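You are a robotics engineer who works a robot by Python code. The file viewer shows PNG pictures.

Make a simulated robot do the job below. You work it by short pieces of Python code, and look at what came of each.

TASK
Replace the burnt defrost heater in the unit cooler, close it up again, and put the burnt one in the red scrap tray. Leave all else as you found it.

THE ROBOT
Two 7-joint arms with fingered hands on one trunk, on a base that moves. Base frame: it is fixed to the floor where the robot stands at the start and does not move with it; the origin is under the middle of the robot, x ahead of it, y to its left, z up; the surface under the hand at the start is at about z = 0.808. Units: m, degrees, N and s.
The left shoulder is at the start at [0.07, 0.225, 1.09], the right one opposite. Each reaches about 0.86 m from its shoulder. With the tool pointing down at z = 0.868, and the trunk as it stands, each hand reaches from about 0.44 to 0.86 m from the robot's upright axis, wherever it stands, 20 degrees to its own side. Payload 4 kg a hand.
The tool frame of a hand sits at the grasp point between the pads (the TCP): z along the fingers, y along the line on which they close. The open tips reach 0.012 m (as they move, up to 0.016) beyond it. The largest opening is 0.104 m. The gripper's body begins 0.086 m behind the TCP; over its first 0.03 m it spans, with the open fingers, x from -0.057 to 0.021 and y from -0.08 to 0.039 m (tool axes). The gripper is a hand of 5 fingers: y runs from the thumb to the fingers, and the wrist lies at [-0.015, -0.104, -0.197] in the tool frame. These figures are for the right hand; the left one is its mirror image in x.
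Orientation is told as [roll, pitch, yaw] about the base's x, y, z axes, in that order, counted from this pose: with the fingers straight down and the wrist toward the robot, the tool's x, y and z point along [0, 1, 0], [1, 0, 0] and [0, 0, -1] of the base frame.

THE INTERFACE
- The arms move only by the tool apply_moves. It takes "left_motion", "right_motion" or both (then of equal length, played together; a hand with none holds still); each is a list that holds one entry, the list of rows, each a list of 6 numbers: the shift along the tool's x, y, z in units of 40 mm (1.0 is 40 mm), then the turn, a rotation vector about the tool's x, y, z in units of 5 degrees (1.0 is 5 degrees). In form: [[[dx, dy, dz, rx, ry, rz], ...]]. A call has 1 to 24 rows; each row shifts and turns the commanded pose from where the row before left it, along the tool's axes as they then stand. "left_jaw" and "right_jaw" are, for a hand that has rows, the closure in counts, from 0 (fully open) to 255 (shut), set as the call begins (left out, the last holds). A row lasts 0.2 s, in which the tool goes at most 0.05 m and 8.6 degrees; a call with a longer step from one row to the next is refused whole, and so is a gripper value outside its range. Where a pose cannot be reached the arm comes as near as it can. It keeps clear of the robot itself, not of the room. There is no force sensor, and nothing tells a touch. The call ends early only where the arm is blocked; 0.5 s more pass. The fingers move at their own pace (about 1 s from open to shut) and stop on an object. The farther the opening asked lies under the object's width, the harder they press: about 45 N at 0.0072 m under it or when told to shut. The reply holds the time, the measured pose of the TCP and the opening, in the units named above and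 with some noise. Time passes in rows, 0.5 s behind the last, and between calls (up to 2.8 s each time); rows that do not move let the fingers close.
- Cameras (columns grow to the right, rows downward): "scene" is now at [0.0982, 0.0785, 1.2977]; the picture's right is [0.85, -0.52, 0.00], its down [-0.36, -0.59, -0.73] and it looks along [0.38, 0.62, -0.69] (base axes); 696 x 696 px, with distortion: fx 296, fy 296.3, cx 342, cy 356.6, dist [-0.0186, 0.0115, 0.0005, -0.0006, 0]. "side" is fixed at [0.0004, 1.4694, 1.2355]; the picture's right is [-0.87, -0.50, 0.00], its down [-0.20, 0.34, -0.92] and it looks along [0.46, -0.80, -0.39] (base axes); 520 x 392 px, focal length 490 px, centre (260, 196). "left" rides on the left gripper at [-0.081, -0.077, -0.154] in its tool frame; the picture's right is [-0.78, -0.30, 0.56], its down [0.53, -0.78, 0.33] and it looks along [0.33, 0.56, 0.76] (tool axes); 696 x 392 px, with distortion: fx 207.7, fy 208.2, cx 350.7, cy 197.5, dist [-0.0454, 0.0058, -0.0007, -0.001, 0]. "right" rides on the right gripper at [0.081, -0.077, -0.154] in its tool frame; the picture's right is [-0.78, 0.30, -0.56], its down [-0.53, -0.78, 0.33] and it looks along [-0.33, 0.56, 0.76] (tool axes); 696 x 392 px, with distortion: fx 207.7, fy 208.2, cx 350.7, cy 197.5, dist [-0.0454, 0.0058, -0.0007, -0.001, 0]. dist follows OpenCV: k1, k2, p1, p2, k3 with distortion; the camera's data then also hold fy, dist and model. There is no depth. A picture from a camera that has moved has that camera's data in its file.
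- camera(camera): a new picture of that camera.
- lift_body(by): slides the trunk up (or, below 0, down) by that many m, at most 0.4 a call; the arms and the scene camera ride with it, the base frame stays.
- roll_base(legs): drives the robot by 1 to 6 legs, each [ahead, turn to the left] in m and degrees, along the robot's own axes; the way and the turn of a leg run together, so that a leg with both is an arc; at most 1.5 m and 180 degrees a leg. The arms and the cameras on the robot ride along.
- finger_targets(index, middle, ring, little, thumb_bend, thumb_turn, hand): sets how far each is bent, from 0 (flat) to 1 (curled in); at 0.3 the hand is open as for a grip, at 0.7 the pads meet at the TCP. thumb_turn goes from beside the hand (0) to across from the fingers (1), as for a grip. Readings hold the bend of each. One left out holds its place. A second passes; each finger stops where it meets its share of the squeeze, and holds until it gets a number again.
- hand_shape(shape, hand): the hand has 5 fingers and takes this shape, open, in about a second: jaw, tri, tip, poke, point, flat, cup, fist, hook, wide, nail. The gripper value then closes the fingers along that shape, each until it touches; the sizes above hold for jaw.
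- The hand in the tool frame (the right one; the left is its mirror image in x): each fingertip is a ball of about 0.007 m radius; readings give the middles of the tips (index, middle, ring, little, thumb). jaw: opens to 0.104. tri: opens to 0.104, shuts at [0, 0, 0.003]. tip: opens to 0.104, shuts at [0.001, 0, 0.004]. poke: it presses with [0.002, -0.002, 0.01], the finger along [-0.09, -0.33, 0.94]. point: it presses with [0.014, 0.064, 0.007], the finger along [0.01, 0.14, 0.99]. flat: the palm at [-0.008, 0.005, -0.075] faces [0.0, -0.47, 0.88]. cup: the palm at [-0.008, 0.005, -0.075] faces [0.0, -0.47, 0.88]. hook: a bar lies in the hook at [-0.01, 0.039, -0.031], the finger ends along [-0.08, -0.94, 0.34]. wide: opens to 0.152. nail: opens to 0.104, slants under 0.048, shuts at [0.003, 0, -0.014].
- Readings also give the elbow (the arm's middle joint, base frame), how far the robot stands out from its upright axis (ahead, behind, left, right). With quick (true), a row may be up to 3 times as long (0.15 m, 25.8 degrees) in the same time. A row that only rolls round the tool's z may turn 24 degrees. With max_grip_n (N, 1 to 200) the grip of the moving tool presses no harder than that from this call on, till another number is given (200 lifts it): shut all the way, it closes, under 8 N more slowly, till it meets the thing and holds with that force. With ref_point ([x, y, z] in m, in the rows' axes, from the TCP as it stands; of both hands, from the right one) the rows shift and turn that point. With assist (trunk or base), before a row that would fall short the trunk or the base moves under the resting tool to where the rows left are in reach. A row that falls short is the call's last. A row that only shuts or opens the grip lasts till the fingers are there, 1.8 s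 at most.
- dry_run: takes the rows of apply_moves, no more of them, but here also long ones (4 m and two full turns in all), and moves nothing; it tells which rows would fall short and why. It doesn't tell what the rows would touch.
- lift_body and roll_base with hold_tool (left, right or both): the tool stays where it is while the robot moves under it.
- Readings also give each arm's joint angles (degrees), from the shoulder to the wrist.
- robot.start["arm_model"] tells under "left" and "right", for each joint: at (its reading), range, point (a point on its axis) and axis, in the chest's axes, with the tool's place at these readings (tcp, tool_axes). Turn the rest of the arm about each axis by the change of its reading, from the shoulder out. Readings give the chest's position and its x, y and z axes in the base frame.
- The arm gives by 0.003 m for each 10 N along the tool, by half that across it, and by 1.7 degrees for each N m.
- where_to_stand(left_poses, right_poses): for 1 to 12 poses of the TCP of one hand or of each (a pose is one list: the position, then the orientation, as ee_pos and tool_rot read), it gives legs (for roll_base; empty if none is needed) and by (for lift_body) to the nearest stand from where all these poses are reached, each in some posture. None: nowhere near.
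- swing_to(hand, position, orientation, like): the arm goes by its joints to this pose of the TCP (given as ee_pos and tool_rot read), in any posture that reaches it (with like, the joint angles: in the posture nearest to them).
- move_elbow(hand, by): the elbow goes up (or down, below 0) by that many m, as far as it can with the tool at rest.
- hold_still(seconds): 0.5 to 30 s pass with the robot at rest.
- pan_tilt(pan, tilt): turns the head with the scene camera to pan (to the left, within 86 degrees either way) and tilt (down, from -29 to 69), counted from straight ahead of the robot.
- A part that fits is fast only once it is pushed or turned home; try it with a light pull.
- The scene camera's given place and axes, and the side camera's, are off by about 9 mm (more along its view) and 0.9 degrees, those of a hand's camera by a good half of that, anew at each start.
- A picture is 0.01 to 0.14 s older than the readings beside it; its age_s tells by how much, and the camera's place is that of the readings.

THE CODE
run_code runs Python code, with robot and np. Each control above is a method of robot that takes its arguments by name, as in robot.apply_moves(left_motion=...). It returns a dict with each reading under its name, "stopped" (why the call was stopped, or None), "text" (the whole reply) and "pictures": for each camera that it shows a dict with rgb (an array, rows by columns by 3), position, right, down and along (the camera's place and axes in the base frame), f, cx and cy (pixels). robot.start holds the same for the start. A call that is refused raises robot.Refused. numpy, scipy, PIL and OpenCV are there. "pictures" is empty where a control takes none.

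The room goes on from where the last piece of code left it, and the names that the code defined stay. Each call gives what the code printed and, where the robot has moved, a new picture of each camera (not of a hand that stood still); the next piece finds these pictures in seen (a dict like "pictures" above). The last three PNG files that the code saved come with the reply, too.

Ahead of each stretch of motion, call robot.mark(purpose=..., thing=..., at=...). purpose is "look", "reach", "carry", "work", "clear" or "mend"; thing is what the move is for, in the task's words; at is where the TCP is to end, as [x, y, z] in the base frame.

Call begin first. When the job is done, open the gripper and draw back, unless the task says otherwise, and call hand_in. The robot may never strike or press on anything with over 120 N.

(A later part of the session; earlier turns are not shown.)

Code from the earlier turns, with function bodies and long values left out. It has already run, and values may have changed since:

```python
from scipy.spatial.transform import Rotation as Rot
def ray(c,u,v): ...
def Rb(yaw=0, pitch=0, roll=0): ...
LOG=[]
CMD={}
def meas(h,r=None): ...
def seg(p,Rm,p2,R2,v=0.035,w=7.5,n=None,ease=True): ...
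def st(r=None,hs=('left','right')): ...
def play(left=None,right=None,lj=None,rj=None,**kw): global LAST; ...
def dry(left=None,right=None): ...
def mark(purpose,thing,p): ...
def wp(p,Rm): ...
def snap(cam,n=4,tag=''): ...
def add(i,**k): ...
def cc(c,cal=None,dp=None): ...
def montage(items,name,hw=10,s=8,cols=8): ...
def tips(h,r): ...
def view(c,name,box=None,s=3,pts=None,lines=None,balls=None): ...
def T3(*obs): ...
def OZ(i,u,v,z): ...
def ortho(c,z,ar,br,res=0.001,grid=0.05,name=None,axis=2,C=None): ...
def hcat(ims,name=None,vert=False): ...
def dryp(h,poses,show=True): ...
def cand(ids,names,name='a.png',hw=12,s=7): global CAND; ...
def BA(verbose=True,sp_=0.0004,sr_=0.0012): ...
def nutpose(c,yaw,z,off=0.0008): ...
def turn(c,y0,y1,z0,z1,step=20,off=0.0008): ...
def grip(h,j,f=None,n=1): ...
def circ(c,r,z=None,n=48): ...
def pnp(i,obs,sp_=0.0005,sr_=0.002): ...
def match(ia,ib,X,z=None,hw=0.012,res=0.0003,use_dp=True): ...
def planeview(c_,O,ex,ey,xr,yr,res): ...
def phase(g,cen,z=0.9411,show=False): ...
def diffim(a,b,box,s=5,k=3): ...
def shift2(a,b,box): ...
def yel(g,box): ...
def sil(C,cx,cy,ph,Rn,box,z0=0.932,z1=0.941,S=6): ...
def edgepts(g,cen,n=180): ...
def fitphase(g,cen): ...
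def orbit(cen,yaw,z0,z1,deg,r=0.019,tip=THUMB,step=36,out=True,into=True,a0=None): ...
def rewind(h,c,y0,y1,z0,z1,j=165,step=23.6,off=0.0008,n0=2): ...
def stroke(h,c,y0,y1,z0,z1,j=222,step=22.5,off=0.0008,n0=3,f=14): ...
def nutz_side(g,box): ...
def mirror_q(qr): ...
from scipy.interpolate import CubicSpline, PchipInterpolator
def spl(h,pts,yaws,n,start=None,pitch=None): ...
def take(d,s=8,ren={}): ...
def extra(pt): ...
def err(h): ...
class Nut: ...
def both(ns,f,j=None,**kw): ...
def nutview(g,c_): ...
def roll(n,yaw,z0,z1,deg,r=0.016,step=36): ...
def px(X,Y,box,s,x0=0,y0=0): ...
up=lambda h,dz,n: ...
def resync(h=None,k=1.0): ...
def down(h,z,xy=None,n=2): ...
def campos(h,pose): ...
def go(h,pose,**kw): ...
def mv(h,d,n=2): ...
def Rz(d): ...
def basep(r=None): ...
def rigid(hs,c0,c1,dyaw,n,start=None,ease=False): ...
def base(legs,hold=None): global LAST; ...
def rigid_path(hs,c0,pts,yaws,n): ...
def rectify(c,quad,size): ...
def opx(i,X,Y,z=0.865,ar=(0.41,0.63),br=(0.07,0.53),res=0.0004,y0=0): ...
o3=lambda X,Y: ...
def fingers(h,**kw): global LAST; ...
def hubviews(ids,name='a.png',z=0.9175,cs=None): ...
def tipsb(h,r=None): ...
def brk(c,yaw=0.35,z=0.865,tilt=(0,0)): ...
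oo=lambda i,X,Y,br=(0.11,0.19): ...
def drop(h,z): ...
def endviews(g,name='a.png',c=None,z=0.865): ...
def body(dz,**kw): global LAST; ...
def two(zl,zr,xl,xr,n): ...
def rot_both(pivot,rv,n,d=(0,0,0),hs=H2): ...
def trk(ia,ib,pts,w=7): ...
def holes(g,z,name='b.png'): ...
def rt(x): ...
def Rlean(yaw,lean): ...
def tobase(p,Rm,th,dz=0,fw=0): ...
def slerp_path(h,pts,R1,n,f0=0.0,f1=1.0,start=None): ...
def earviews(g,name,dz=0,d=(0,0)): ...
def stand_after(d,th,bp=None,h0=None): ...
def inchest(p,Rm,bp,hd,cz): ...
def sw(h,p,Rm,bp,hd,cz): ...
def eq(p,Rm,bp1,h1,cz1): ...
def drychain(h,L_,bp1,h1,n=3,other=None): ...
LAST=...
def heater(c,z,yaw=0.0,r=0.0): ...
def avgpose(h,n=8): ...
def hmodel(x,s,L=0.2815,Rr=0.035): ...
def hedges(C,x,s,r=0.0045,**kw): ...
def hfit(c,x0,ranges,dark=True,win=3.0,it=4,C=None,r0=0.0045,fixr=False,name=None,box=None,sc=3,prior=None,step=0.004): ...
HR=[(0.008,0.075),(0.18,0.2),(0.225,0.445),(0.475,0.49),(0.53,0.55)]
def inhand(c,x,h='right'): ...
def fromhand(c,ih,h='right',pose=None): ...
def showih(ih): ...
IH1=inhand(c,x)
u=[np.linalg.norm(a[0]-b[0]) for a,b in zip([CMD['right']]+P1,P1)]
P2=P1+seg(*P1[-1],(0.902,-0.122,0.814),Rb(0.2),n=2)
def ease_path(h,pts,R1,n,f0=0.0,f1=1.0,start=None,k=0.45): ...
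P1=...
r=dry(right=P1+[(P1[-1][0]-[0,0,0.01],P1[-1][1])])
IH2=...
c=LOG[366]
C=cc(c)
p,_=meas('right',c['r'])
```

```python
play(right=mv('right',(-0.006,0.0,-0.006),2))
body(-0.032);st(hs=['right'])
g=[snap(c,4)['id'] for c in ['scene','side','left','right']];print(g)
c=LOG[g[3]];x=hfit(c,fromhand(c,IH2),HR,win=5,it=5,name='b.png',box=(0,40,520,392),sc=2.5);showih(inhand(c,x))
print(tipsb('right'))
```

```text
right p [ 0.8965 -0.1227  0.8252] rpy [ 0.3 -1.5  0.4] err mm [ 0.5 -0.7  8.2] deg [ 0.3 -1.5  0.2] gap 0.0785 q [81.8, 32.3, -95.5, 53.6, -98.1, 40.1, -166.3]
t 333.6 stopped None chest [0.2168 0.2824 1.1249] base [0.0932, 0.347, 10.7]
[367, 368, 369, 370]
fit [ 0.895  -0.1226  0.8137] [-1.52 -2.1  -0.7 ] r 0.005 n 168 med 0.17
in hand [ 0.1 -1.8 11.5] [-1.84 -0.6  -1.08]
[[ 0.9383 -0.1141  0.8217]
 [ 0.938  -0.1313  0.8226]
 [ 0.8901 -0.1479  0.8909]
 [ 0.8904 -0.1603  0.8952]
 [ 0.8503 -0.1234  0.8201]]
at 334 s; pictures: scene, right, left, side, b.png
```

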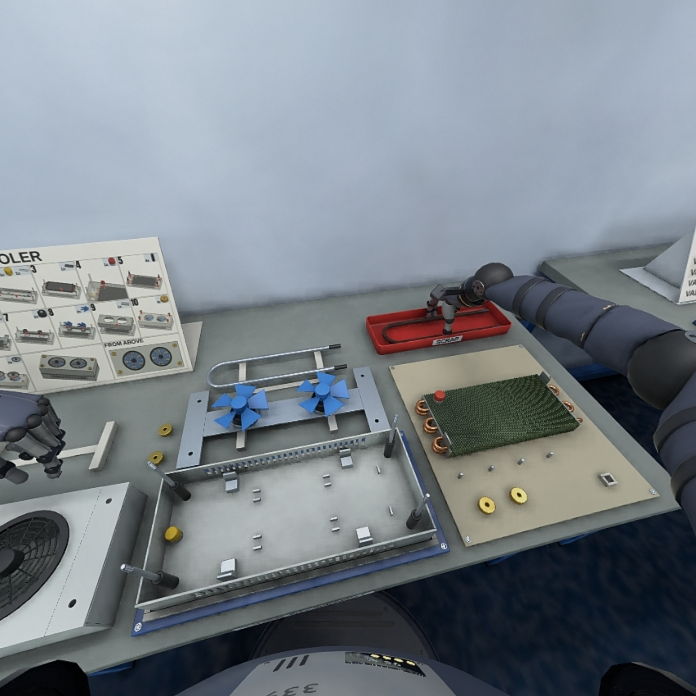

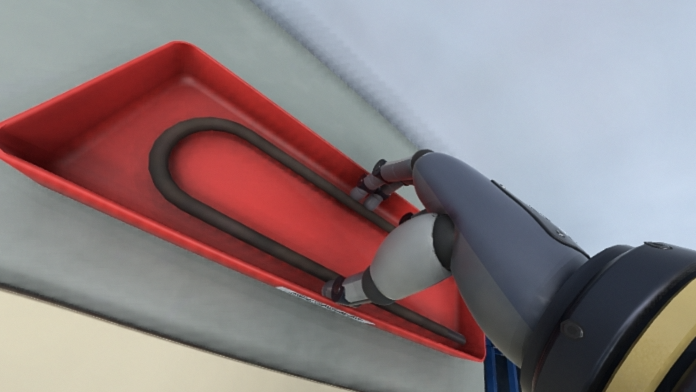

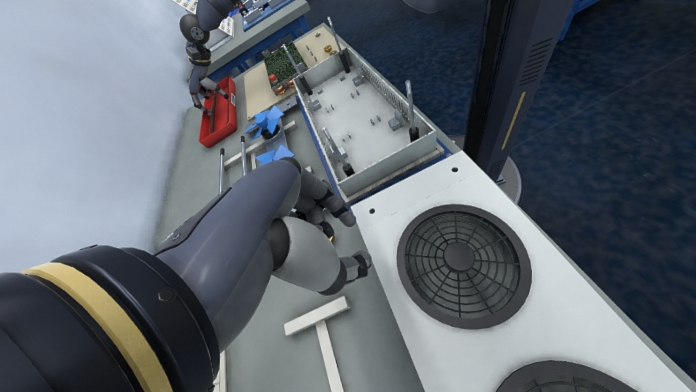

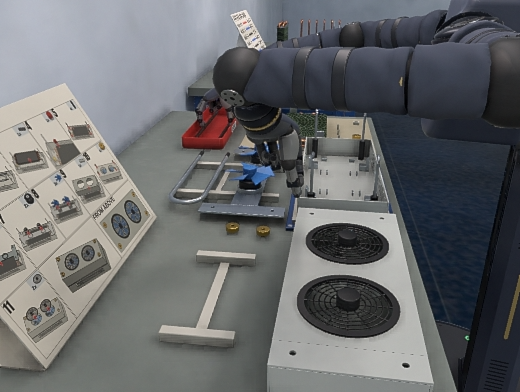

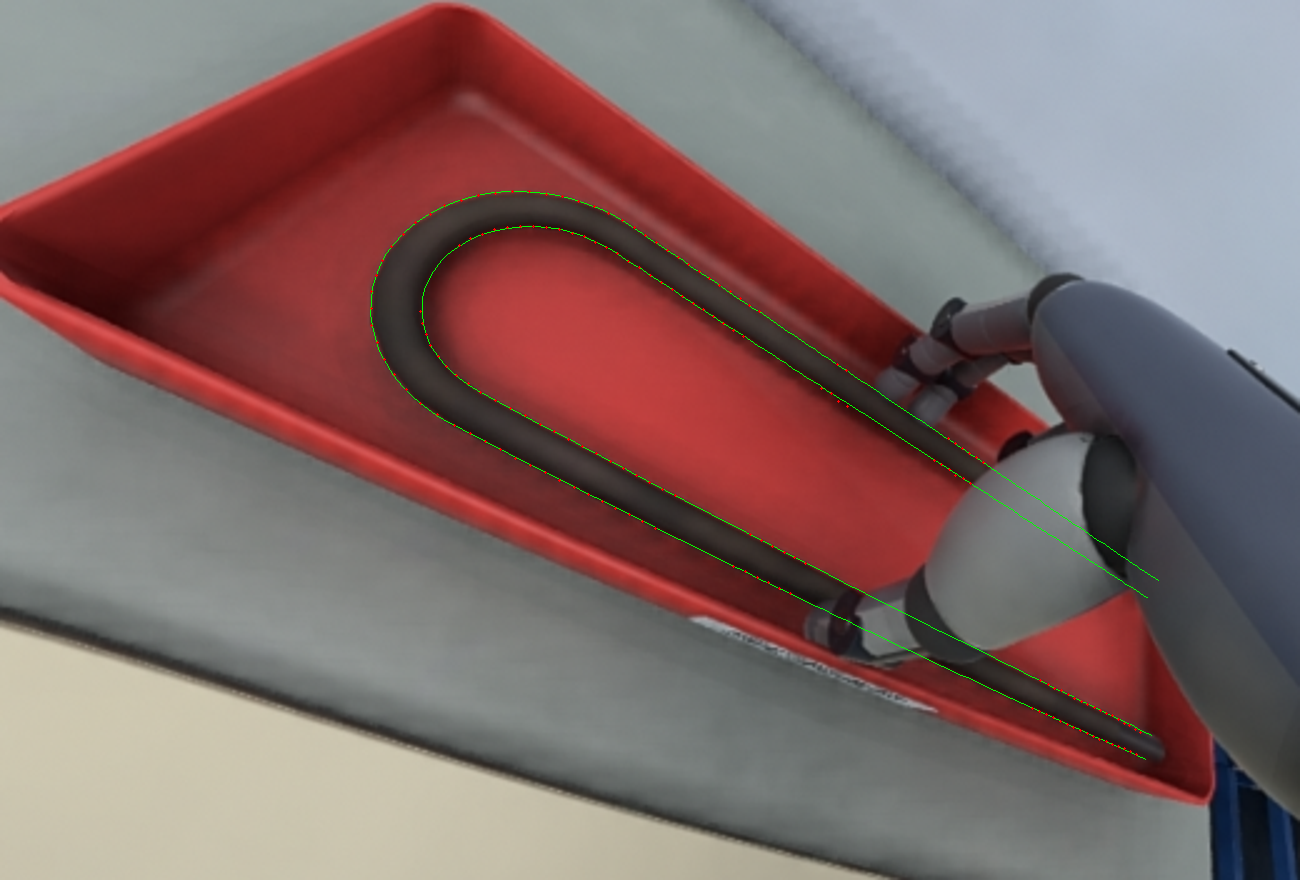

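```python
hcat([view(LOG[370],None,(330,140,420,220),8),view(LOG[370],None,(300,255,390,335),8)],'a.png')
hcat([view(LOG[364],None,(175,80,245,155),9),view(LOG[368],None,(175,80,245,155),9)],'b.png')
ortho(LOG[370],0.834,(0.82,0.98),(-0.33,0.08),0.0003,0.01,name='c.png')
print(LAST['right_bend'],LAST['right_fingertips'])
print(LOG[366]['r']['right_bend'],LOG[366]['r']['right_fingertips'])
```

```text
[0.43, 0.44, 1.0, 1.0, 0.36, 0.99] [[0.0083, 0.0418, 0.0046], [-0.0089, 0.0414, 0.0036], [-0.0248, -0.0049, -0.066], [-0.0372, -0.0045, -0.0703], [-0.0004, -0.0463, 0.0039]]
[0.43, 0.43, 1.0, 1.0, 0.37, 0.99] [[0.0083, 0.0418, 0.0046], [-0.0095, 0.0423, 0.0038], [-0.0248, -0.0049, -0.066], [-0.0372, -0.0045, -0.0703], [-0.0004, -0.0463, 0.0039]]
at 334 s; pictures: a.png, b.png, c.png
```

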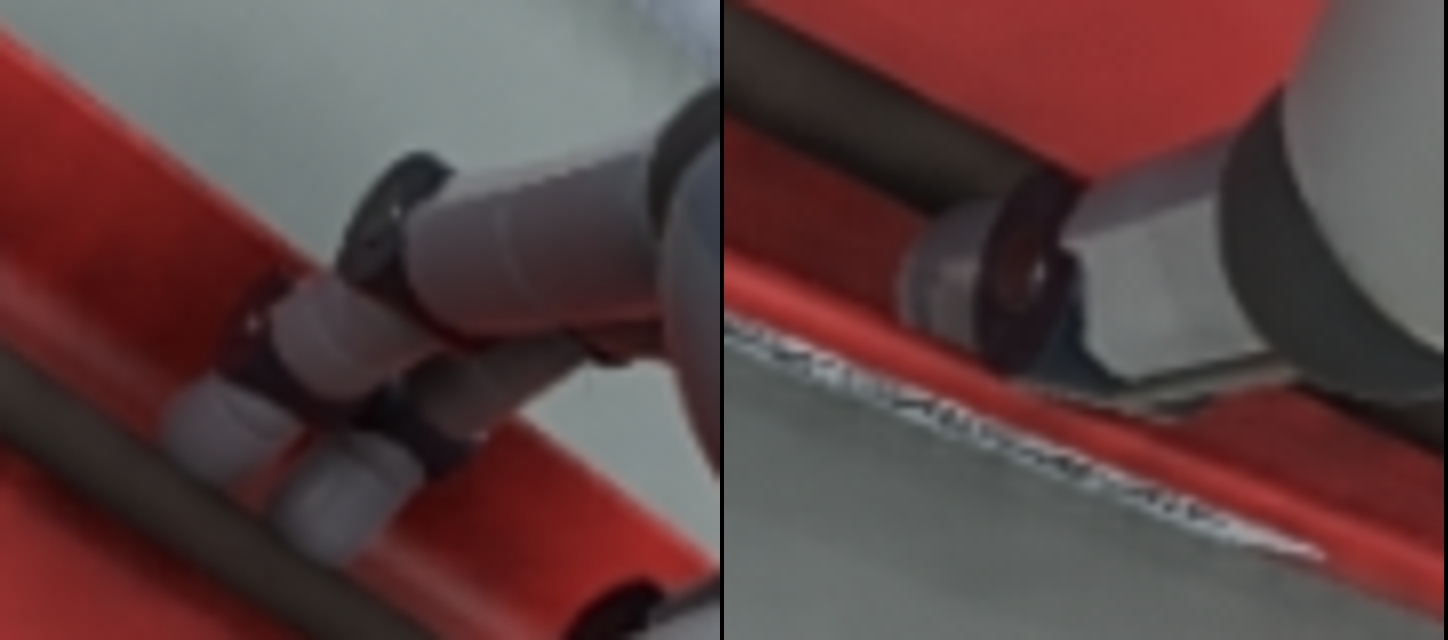

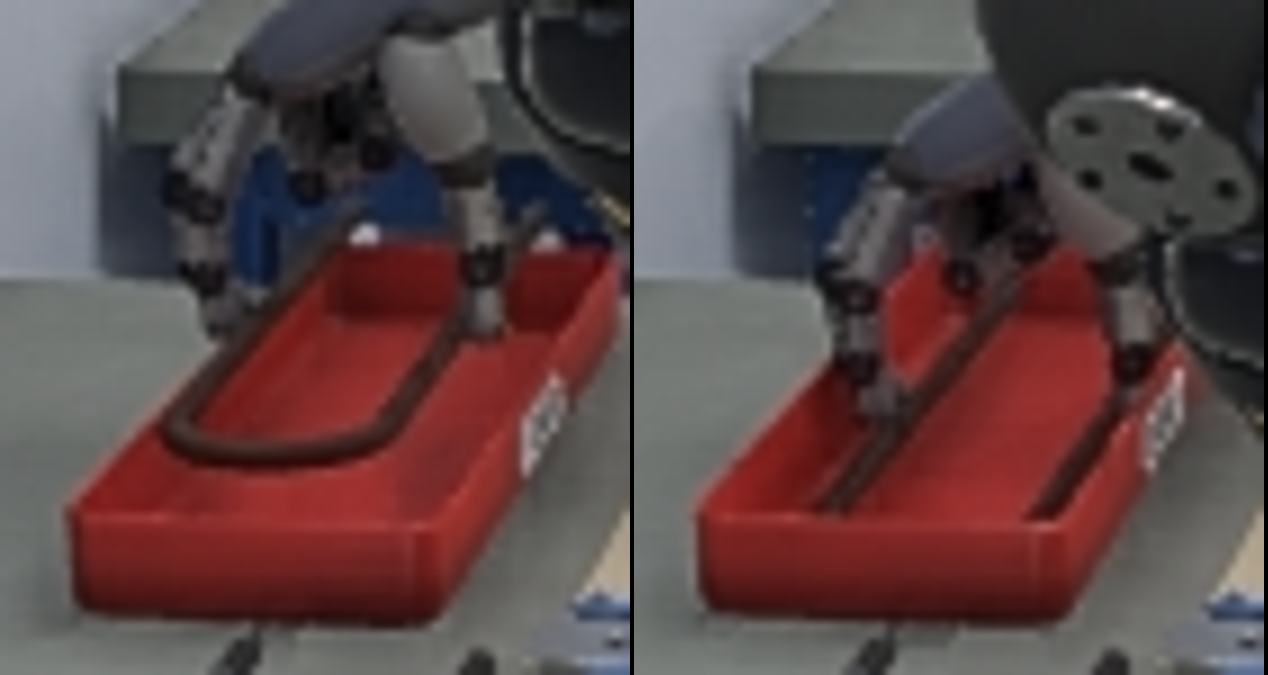

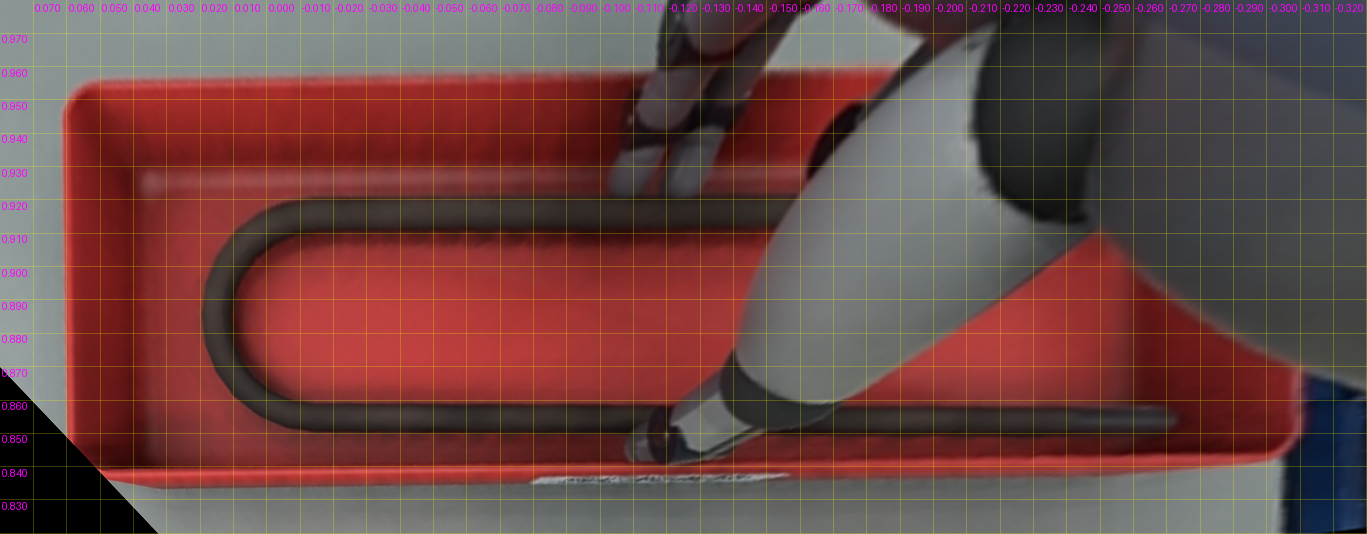

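```python
play(right=mv('right',(-0.0005,0.0,0.009),1));st(hs=['right'])
mark('clear','burnt defrost heater',CMD['right'][0]+[0,0,0.05])
grip('right',48);st(hs=['right'])
g=[snap(c,4)['id'] for c in ['scene','side','left','right']];print(g)
c=LOG[g[3]];x=hfit(c,fromhand(c,IH2)-[0,0,0.006,0,0,0],HR,win=7,it=6,name='b.png',box=(0,40,520,392),sc=2.5);showih(inhand(c,x))
print(tipsb('right'))
```

```text
right p [ 0.8959 -0.1217  0.8258] rpy [ 0.3 -0.7  0.5] err mm [ 0.4  0.3 -0.2] deg [ 0.3 -0.7  0.3] gap 0.0785 q [82.2, 32.4, -95.4, 53.7, -97.6, 41.2, -166.6]
t 334.3 stopped None chest [0.2183 0.2806 1.126 ] base [0.0932, 0.347, 10.7]
right p [ 0.8956 -0.1219  0.8259] rpy [ 0.4 -0.4  0.4] err mm [ 0.1  0.1 -0.1] deg [ 0.4 -0.4  0.2] gap 0.0826 q [82.2, 32.2, -95.3, 53.4, -97.3, 41.6, -166.9]
t 335.4 stopped None chest [0.2183 0.2806 1.1261] base [0.0931, 0.347, 10.7]
[371, 372, 373, 374]
fit [ 0.8951 -0.1217  0.8155] [-2.44  0.98  0.08] r 0.005 n 173 med 0.18
in hand [ 0.1 -0.6 10.4] [-2.84  1.39 -0.32]
[[ 0.9402 -0.1131  0.8224]
 [ 0.9388 -0.1296  0.821 ]
 [ 0.8905 -0.1472  0.8917]
 [ 0.8909 -0.1596  0.8959]
 [ 0.851  -0.1218  0.8201]]
at 335 s; pictures: scene, right, side, b.png
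```

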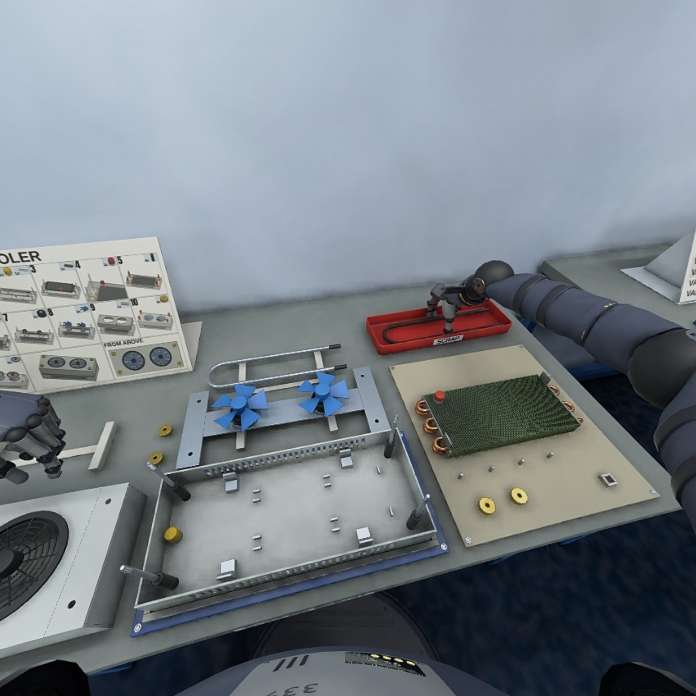

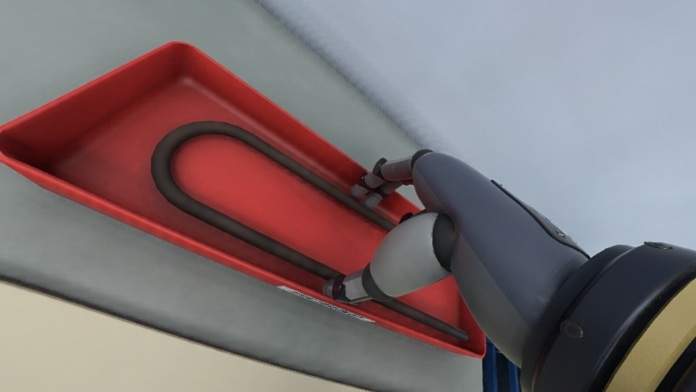

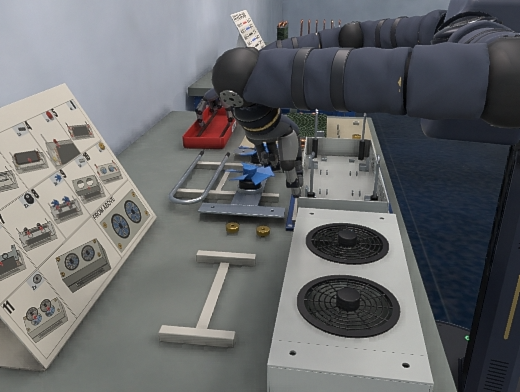

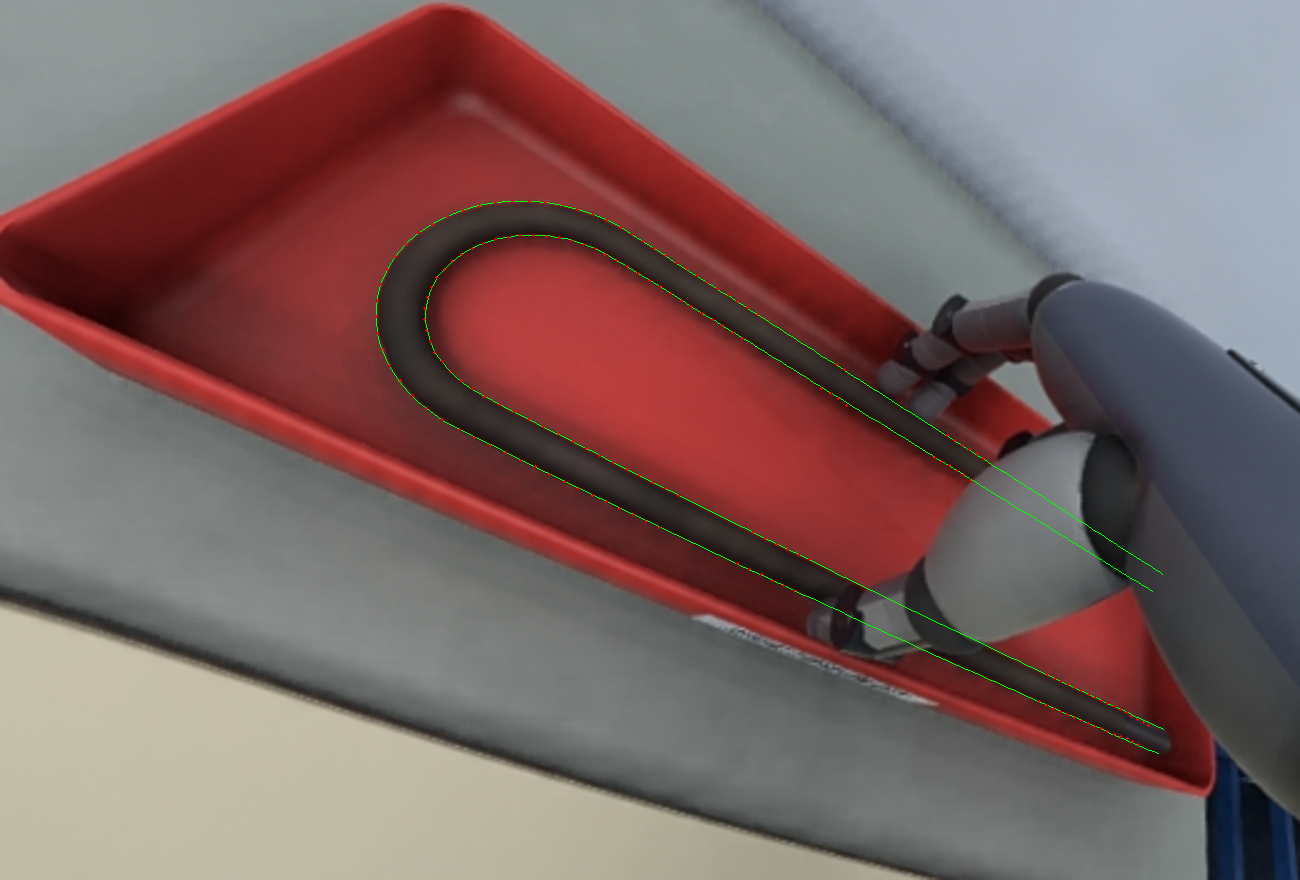

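```python
mark('mend','burnt defrost heater',CMD['right'][0]+[0,0,0.005])
play(right=[CMD['right']]+mv('right',(0,0,0.005),1),rj=72);st(hs=['right'])
print(LAST['right_fingertips'])
g=[snap(c,4)['id'] for c in ['scene','side','left','right']];print(g)
c=LOG[g[3]];x=hfit(c,x,HR,win=5,it=6,name='b.png',box=(0,40,520,392),sc=2.5);showih(inhand(c,x))
print(shift2(LOG[372],LOG[g[1]],(180,130,228,152)))
```

```text
right p [ 0.8963 -0.1224  0.8313] rpy [ 0.4 -0.4  0.4] err mm [ 0.8 -0.4  0.3] deg [ 0.4 -0.4  0.2] gap 0.0746 q [82.7, 32.4, -95.2, 53.6, -97.2, 42.2, -166.9]
t 336.5 stopped None chest [0.218  0.2807 1.1261] base [0.0932, 0.347, 10.7]
[[0.0083, 0.0439, 0.004], [-0.0088, 0.0441, 0.0045], [-0.0251, -0.0064, -0.0559], [-0.0358, -0.0092, -0.063], [-0.0007, -0.0443, 0.0033]]
[375, 376, 377, 378]
Traceback (most recent call last):
  File "code169", line 5, in <module>
    c=LOG[g[3]];x=hfit(c,x,HR,win=5,it=6,name='b.png',box=(0,40,520,392),sc=2.5);showih(inhand(c,x))
                  ~~~~^^^^^^^^^^^^^^^^^^^^^^^^^^^^^^^^^^^^^^^^^^^^^^^^^^^^^^^^^^
  File "code161", line 38, in hfit
    R_=least_squares(f,x,loss='soft_l1',f_scale=0.3,x_scale=[.001]*3+[.3]*3+[.001]);x=R_.x
ValueError: Inconsistent shapes between `x_scale` and `x0`.
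at 337 s; pictures: scene, right, side
```

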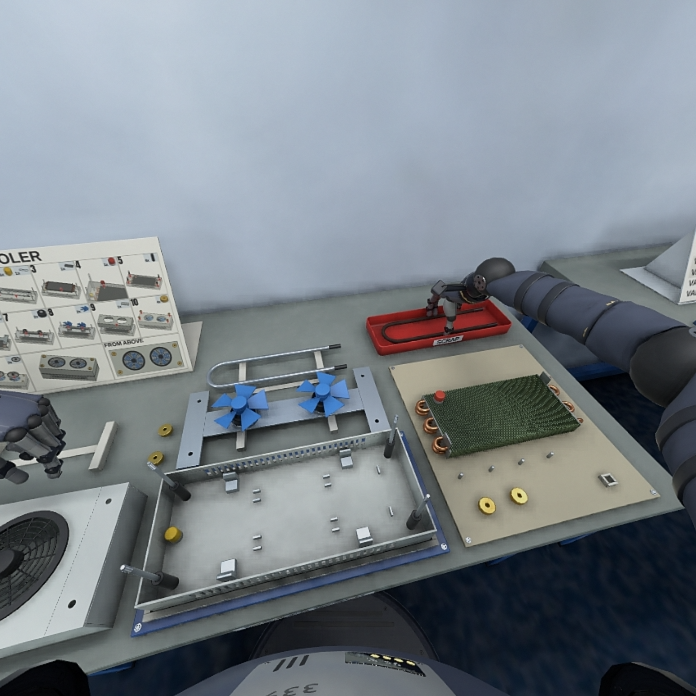

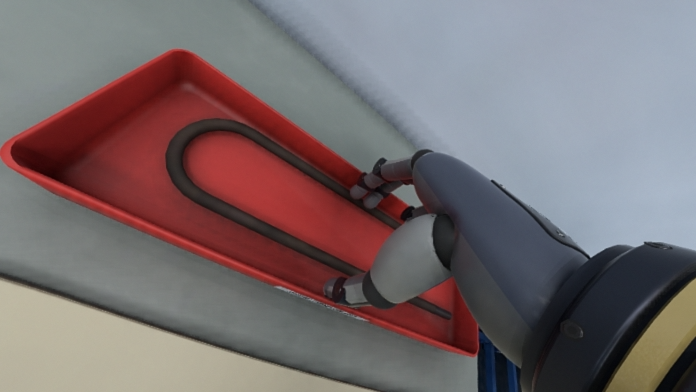

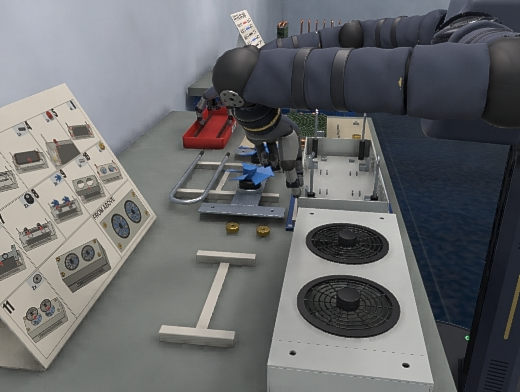

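```python
c=LOG[378]
x=hfit(c,np.array([0.907,-0.122,0.808,0,0,0]),[(0.008,0.06),(0.19,0.47),(0.53,0.55)],win=8,it=7,name='b.png',box=(0,40,520,392),sc=2.5);showih(inhand(c,x))
print(shift2(LOG[372],LOG[376],(180,130,228,152)),shift2(LOG[364],LOG[376],(180,130,228,152)))
hcat([view(LOG[i],None,(355,290,520,365),8) for i in (371,375)],'a.png',vert=True)
```

```text
fit [ 0.9093 -0.1229  0.8103] [-0.11  0.63  1.98] r 0.0049 n 178 med 0.02
in hand [-0.7 12.8 21.1] [-0.5   1.03  1.57]
[-0.68  0.05] [-0.12 -0.07]
at 337 s; pictures: b.png, a.png
```

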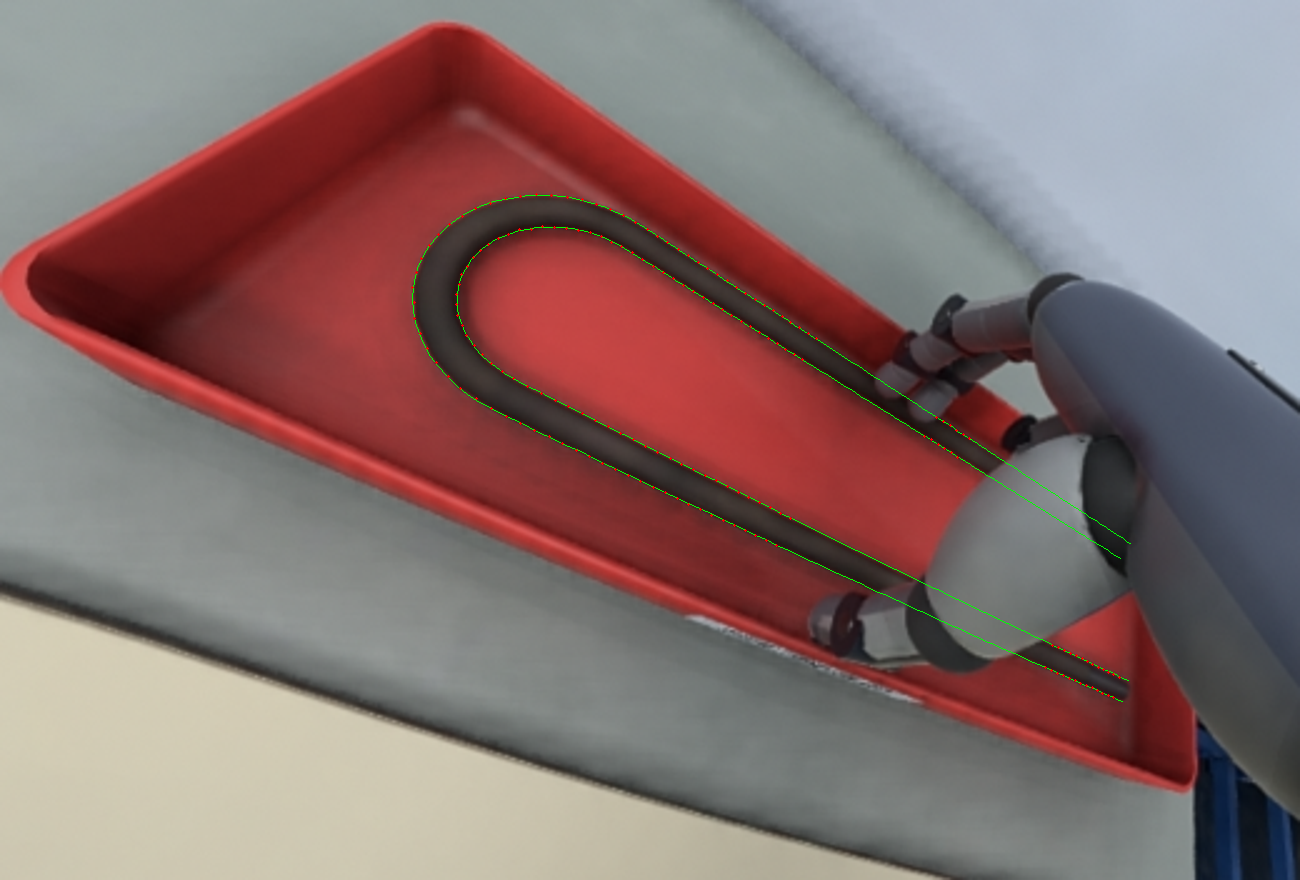

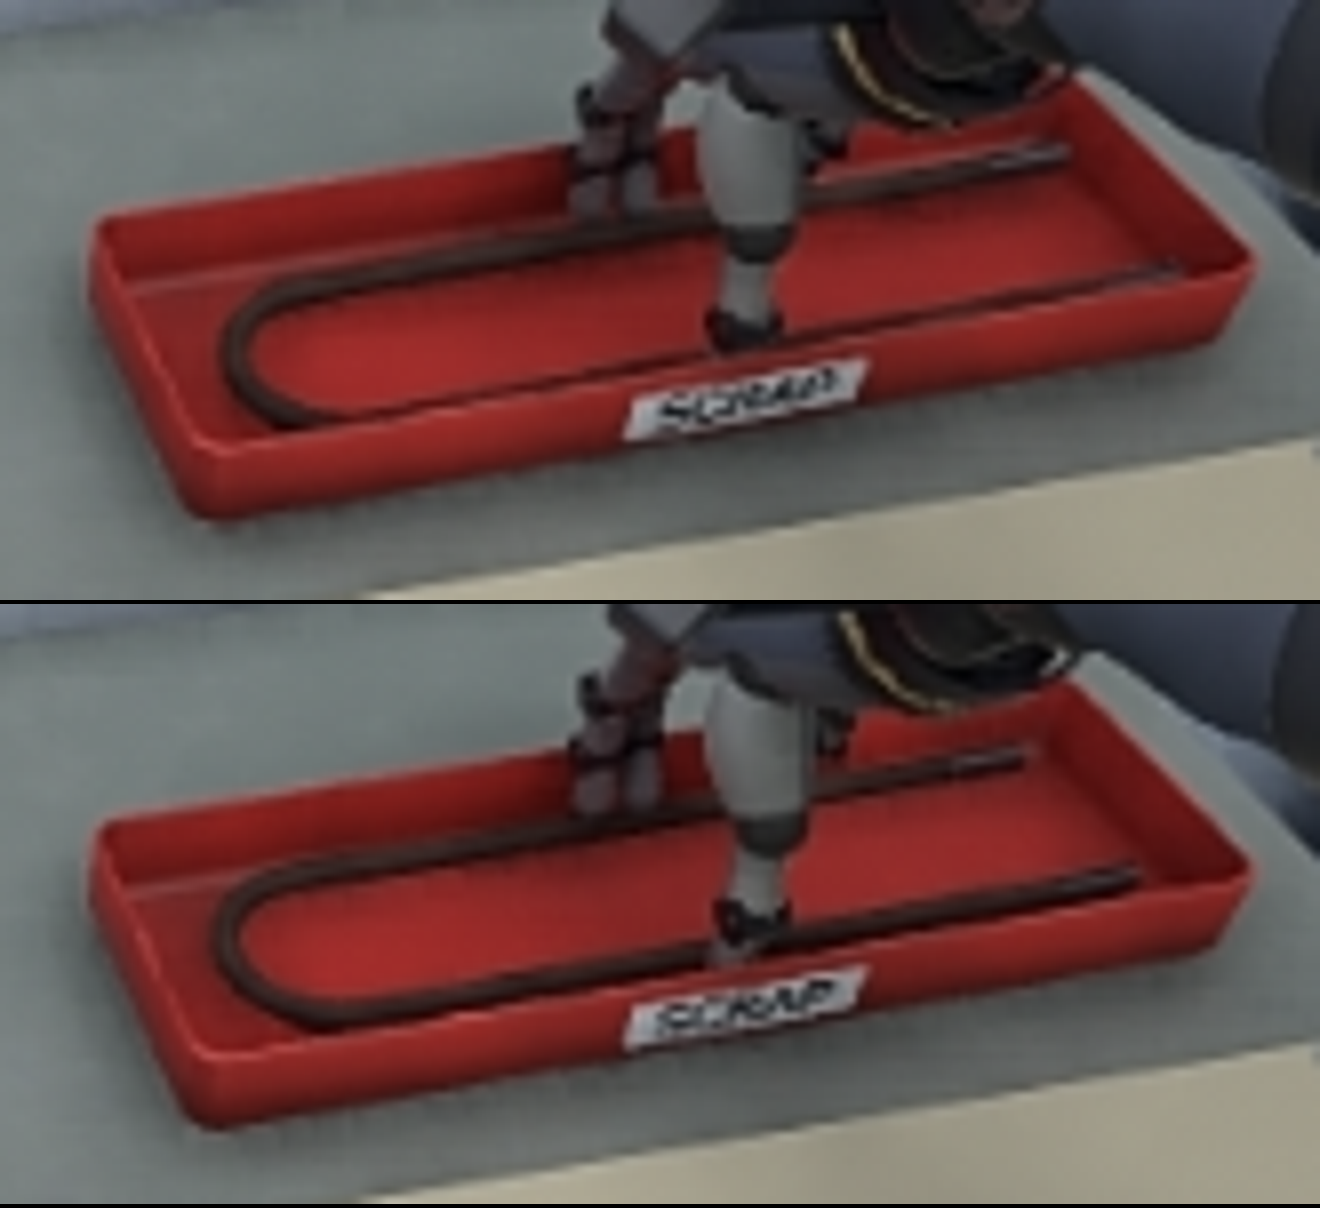

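```python
g=[snap(c,8)['id'] for c in ['scene','side','left']];print(g)
ims=[ortho(LOG[i],0.8205,(0.74,0.90),(0.12,0.50),0.00028,0.02) for i in (g[0],323,350)]
hcat(ims,'a.png',vert=True)
view(LOG[325],'b.png',(160,135,310,225),8)
```

```text
[379, 380, 381]
at 337 s; pictures: a.png, b.png
```

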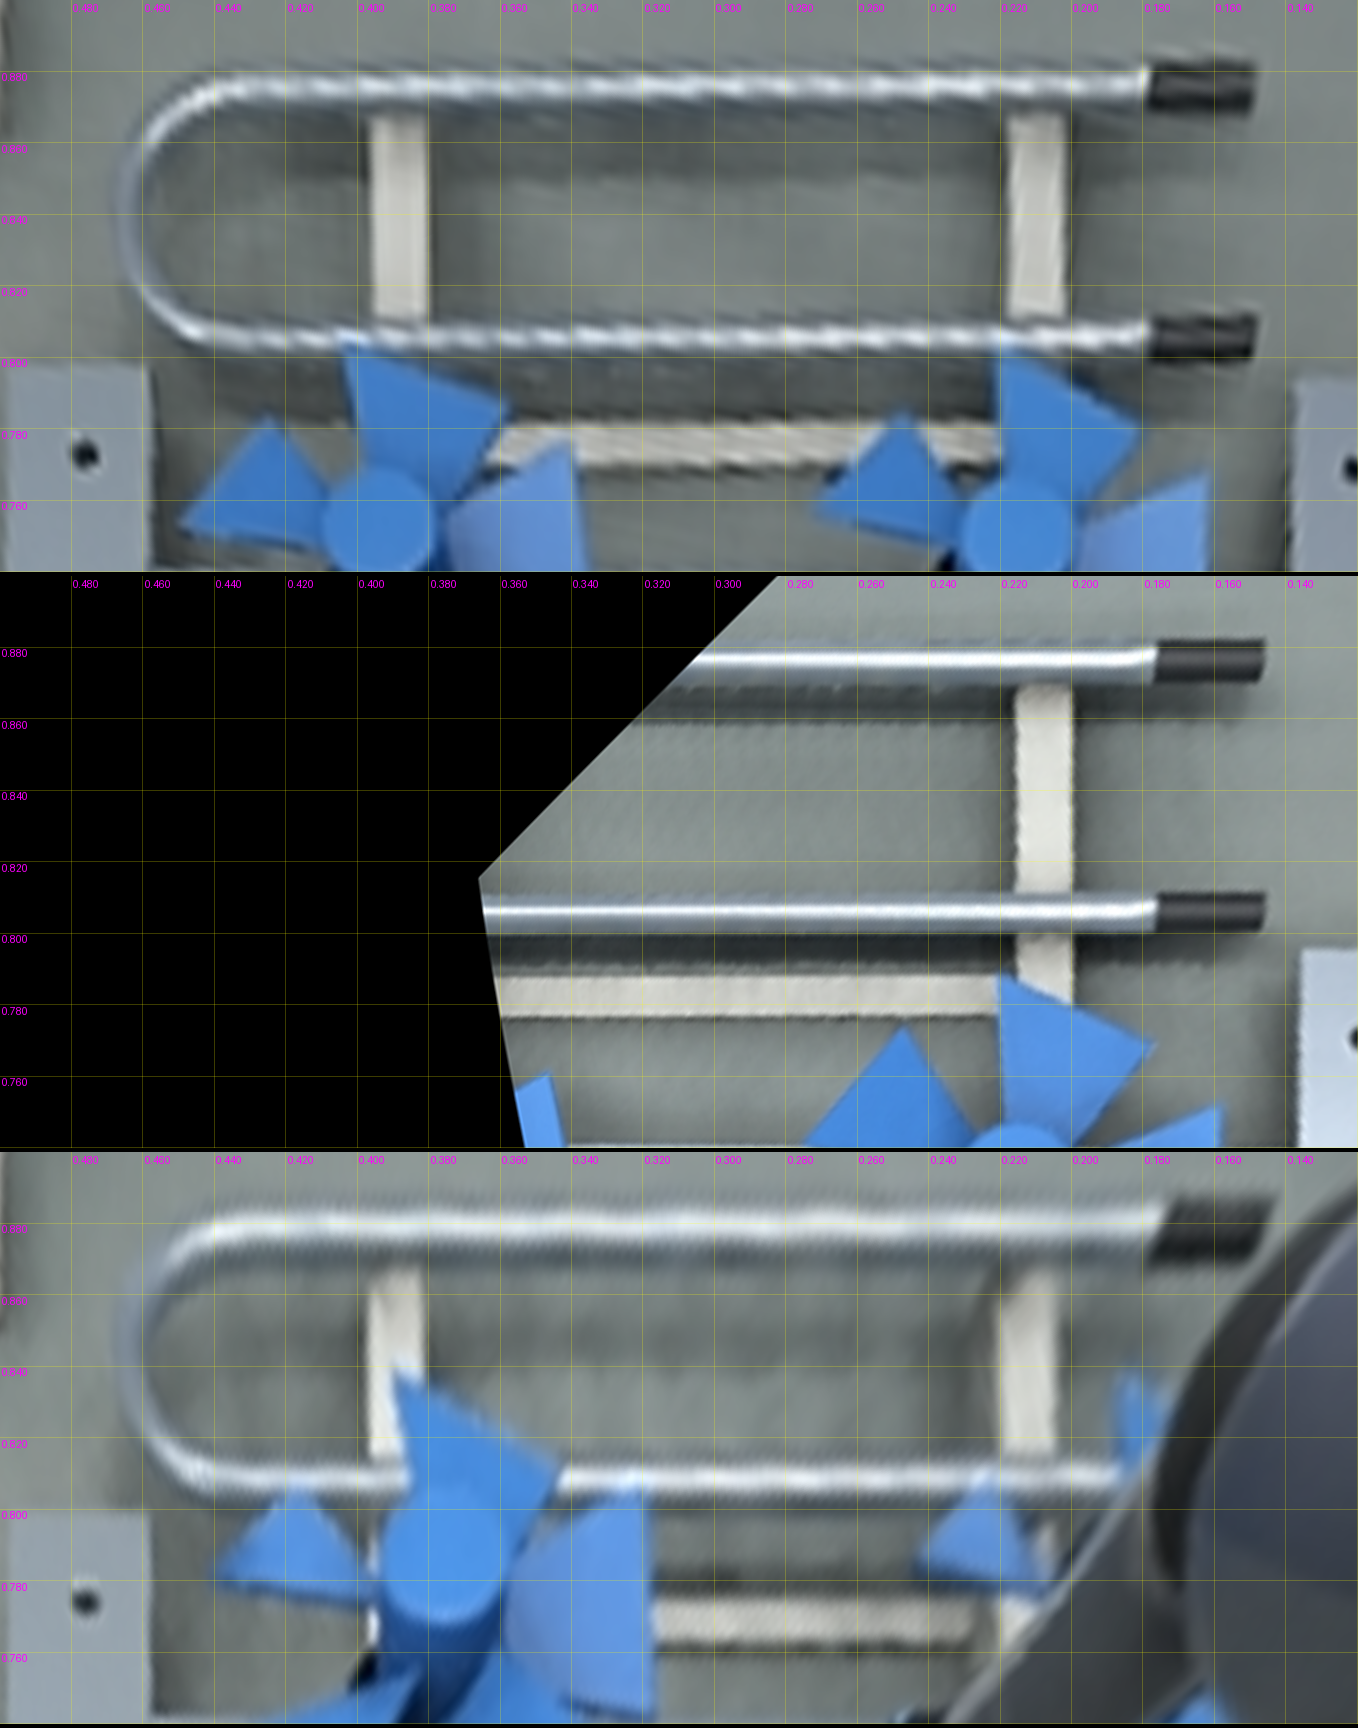

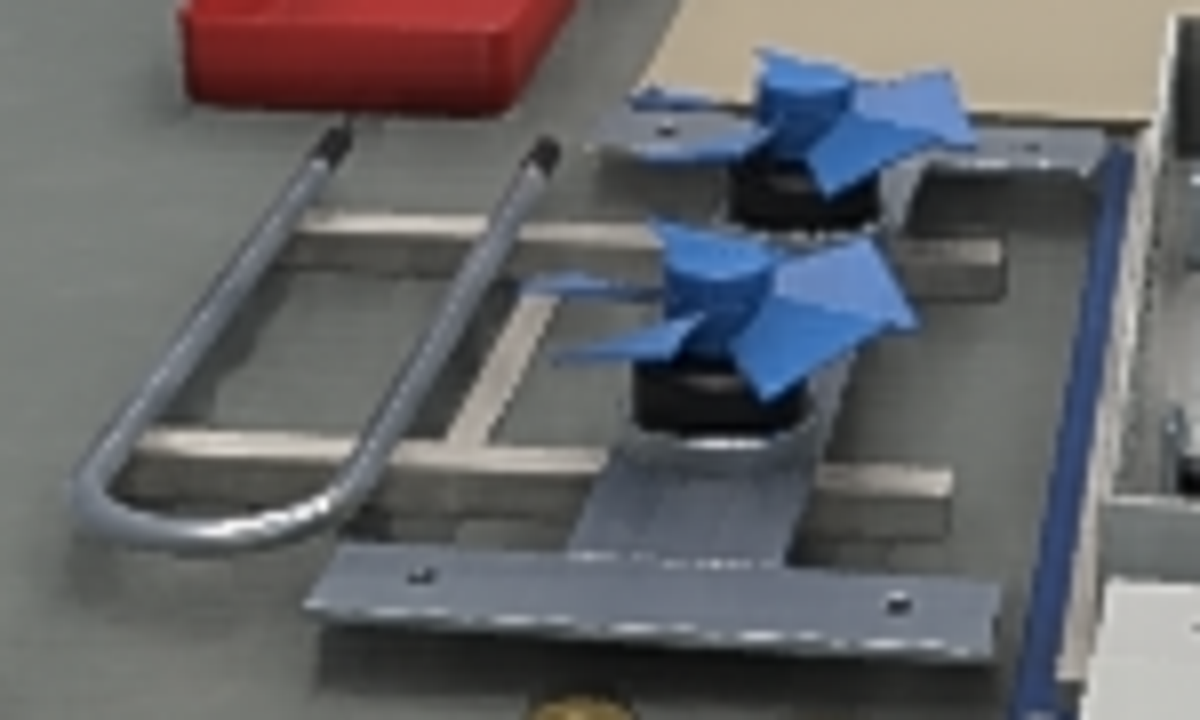

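```python
resync('right',0.5)
p=CMD['right'][0]
P1=ease_path('right',[p+[0,0,0.035],p+[-0.005,0.05,0.07],(0.865,0.2,0.905),(0.8425,0.3185,0.875)],Rb(-0.1),15,f0=0.2)
print(np.round([np.linalg.norm(a[0]-b[0]) for a,b in zip([CMD['right']]+P1,P1)],3))
for q in P1[:4]: print(q[0].round(4))
r=dry(right=P1+[(P1[-1][0]-[0,0,0.048],P1[-1][1])])
if 'every row is in reach' in r['text']:
    mark('reach','new defrost heater',(0.8425,0.3185,0.8265))
    play(right=P1);st()
    g=[snap(c,6)['id'] for c in ['scene','side','left','right']];print(g)
    HRN=[(0.004,0.028),(0.035,0.05),(0.14,0.22),(0.255,0.41),(0.445,0.545)]
    c=LOG[g[3]];xn=hfit(c,np.array([0.8402,0.3155,0.8205,0,0,0.1]),HRN,dark=None,win=3,it=5,name='b.png',box=(120,80,480,392),sc=3.5);showih(inhand(c,xn))
```

```text
[0.022 0.021 0.033 0.034 0.035 0.039 0.042 0.043 0.042 0.04  0.036 0.033 0.03  0.026 0.021]
[ 0.8959 -0.1222  0.8535]
[ 0.8956 -0.1194  0.8745]
[ 0.893  -0.0934  0.895 ]
[ 0.8898 -0.0606  0.9016]
every row is in reach
right fingertips at the last pose, as now bent (base frame): [[0.689, 0.645, 0.826], [0.696, 0.628, 0.825], [0.655, 0.593, 0.885], [0.657, 0.582, 0.892], [0.611, 0.602, 0.826]]
left p [0.6013 0.6269 0.938 ] rpy [-15.2  -0.6 -93. ] err mm [ 1.3 -3.1 -0. ] deg [ 0.2  0.2 -0.1] gap 0.0268 q [72.0, 99.1, -75.3, 106.2, 132.1, -88.6, -70.3]
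right p [0.8401 0.3191 0.8777] rpy [ 0.3 -0.3  0. ] err mm [-2.4  0.6  2.7] deg [ 0.3 -0.3  0.1] gap 0.0763 q [85.4, -7.5, -93.6, 65.7, -127.5, 69.1, -110.4]
t 340.2 stopped None chest [0.2181 0.2811 1.1279] base [0.0932, 0.347, 10.7]
[382, 383, 384, 385]
fit [0.8362 0.3112 0.8347] [0.07 7.57 0.33] r 0.0014 n 176 med 0.2
in hand [-8.1 -4.1 43. ] [-0.23  7.87  0.31]
at 340 s; pictures: scene, right, side, b.png
```

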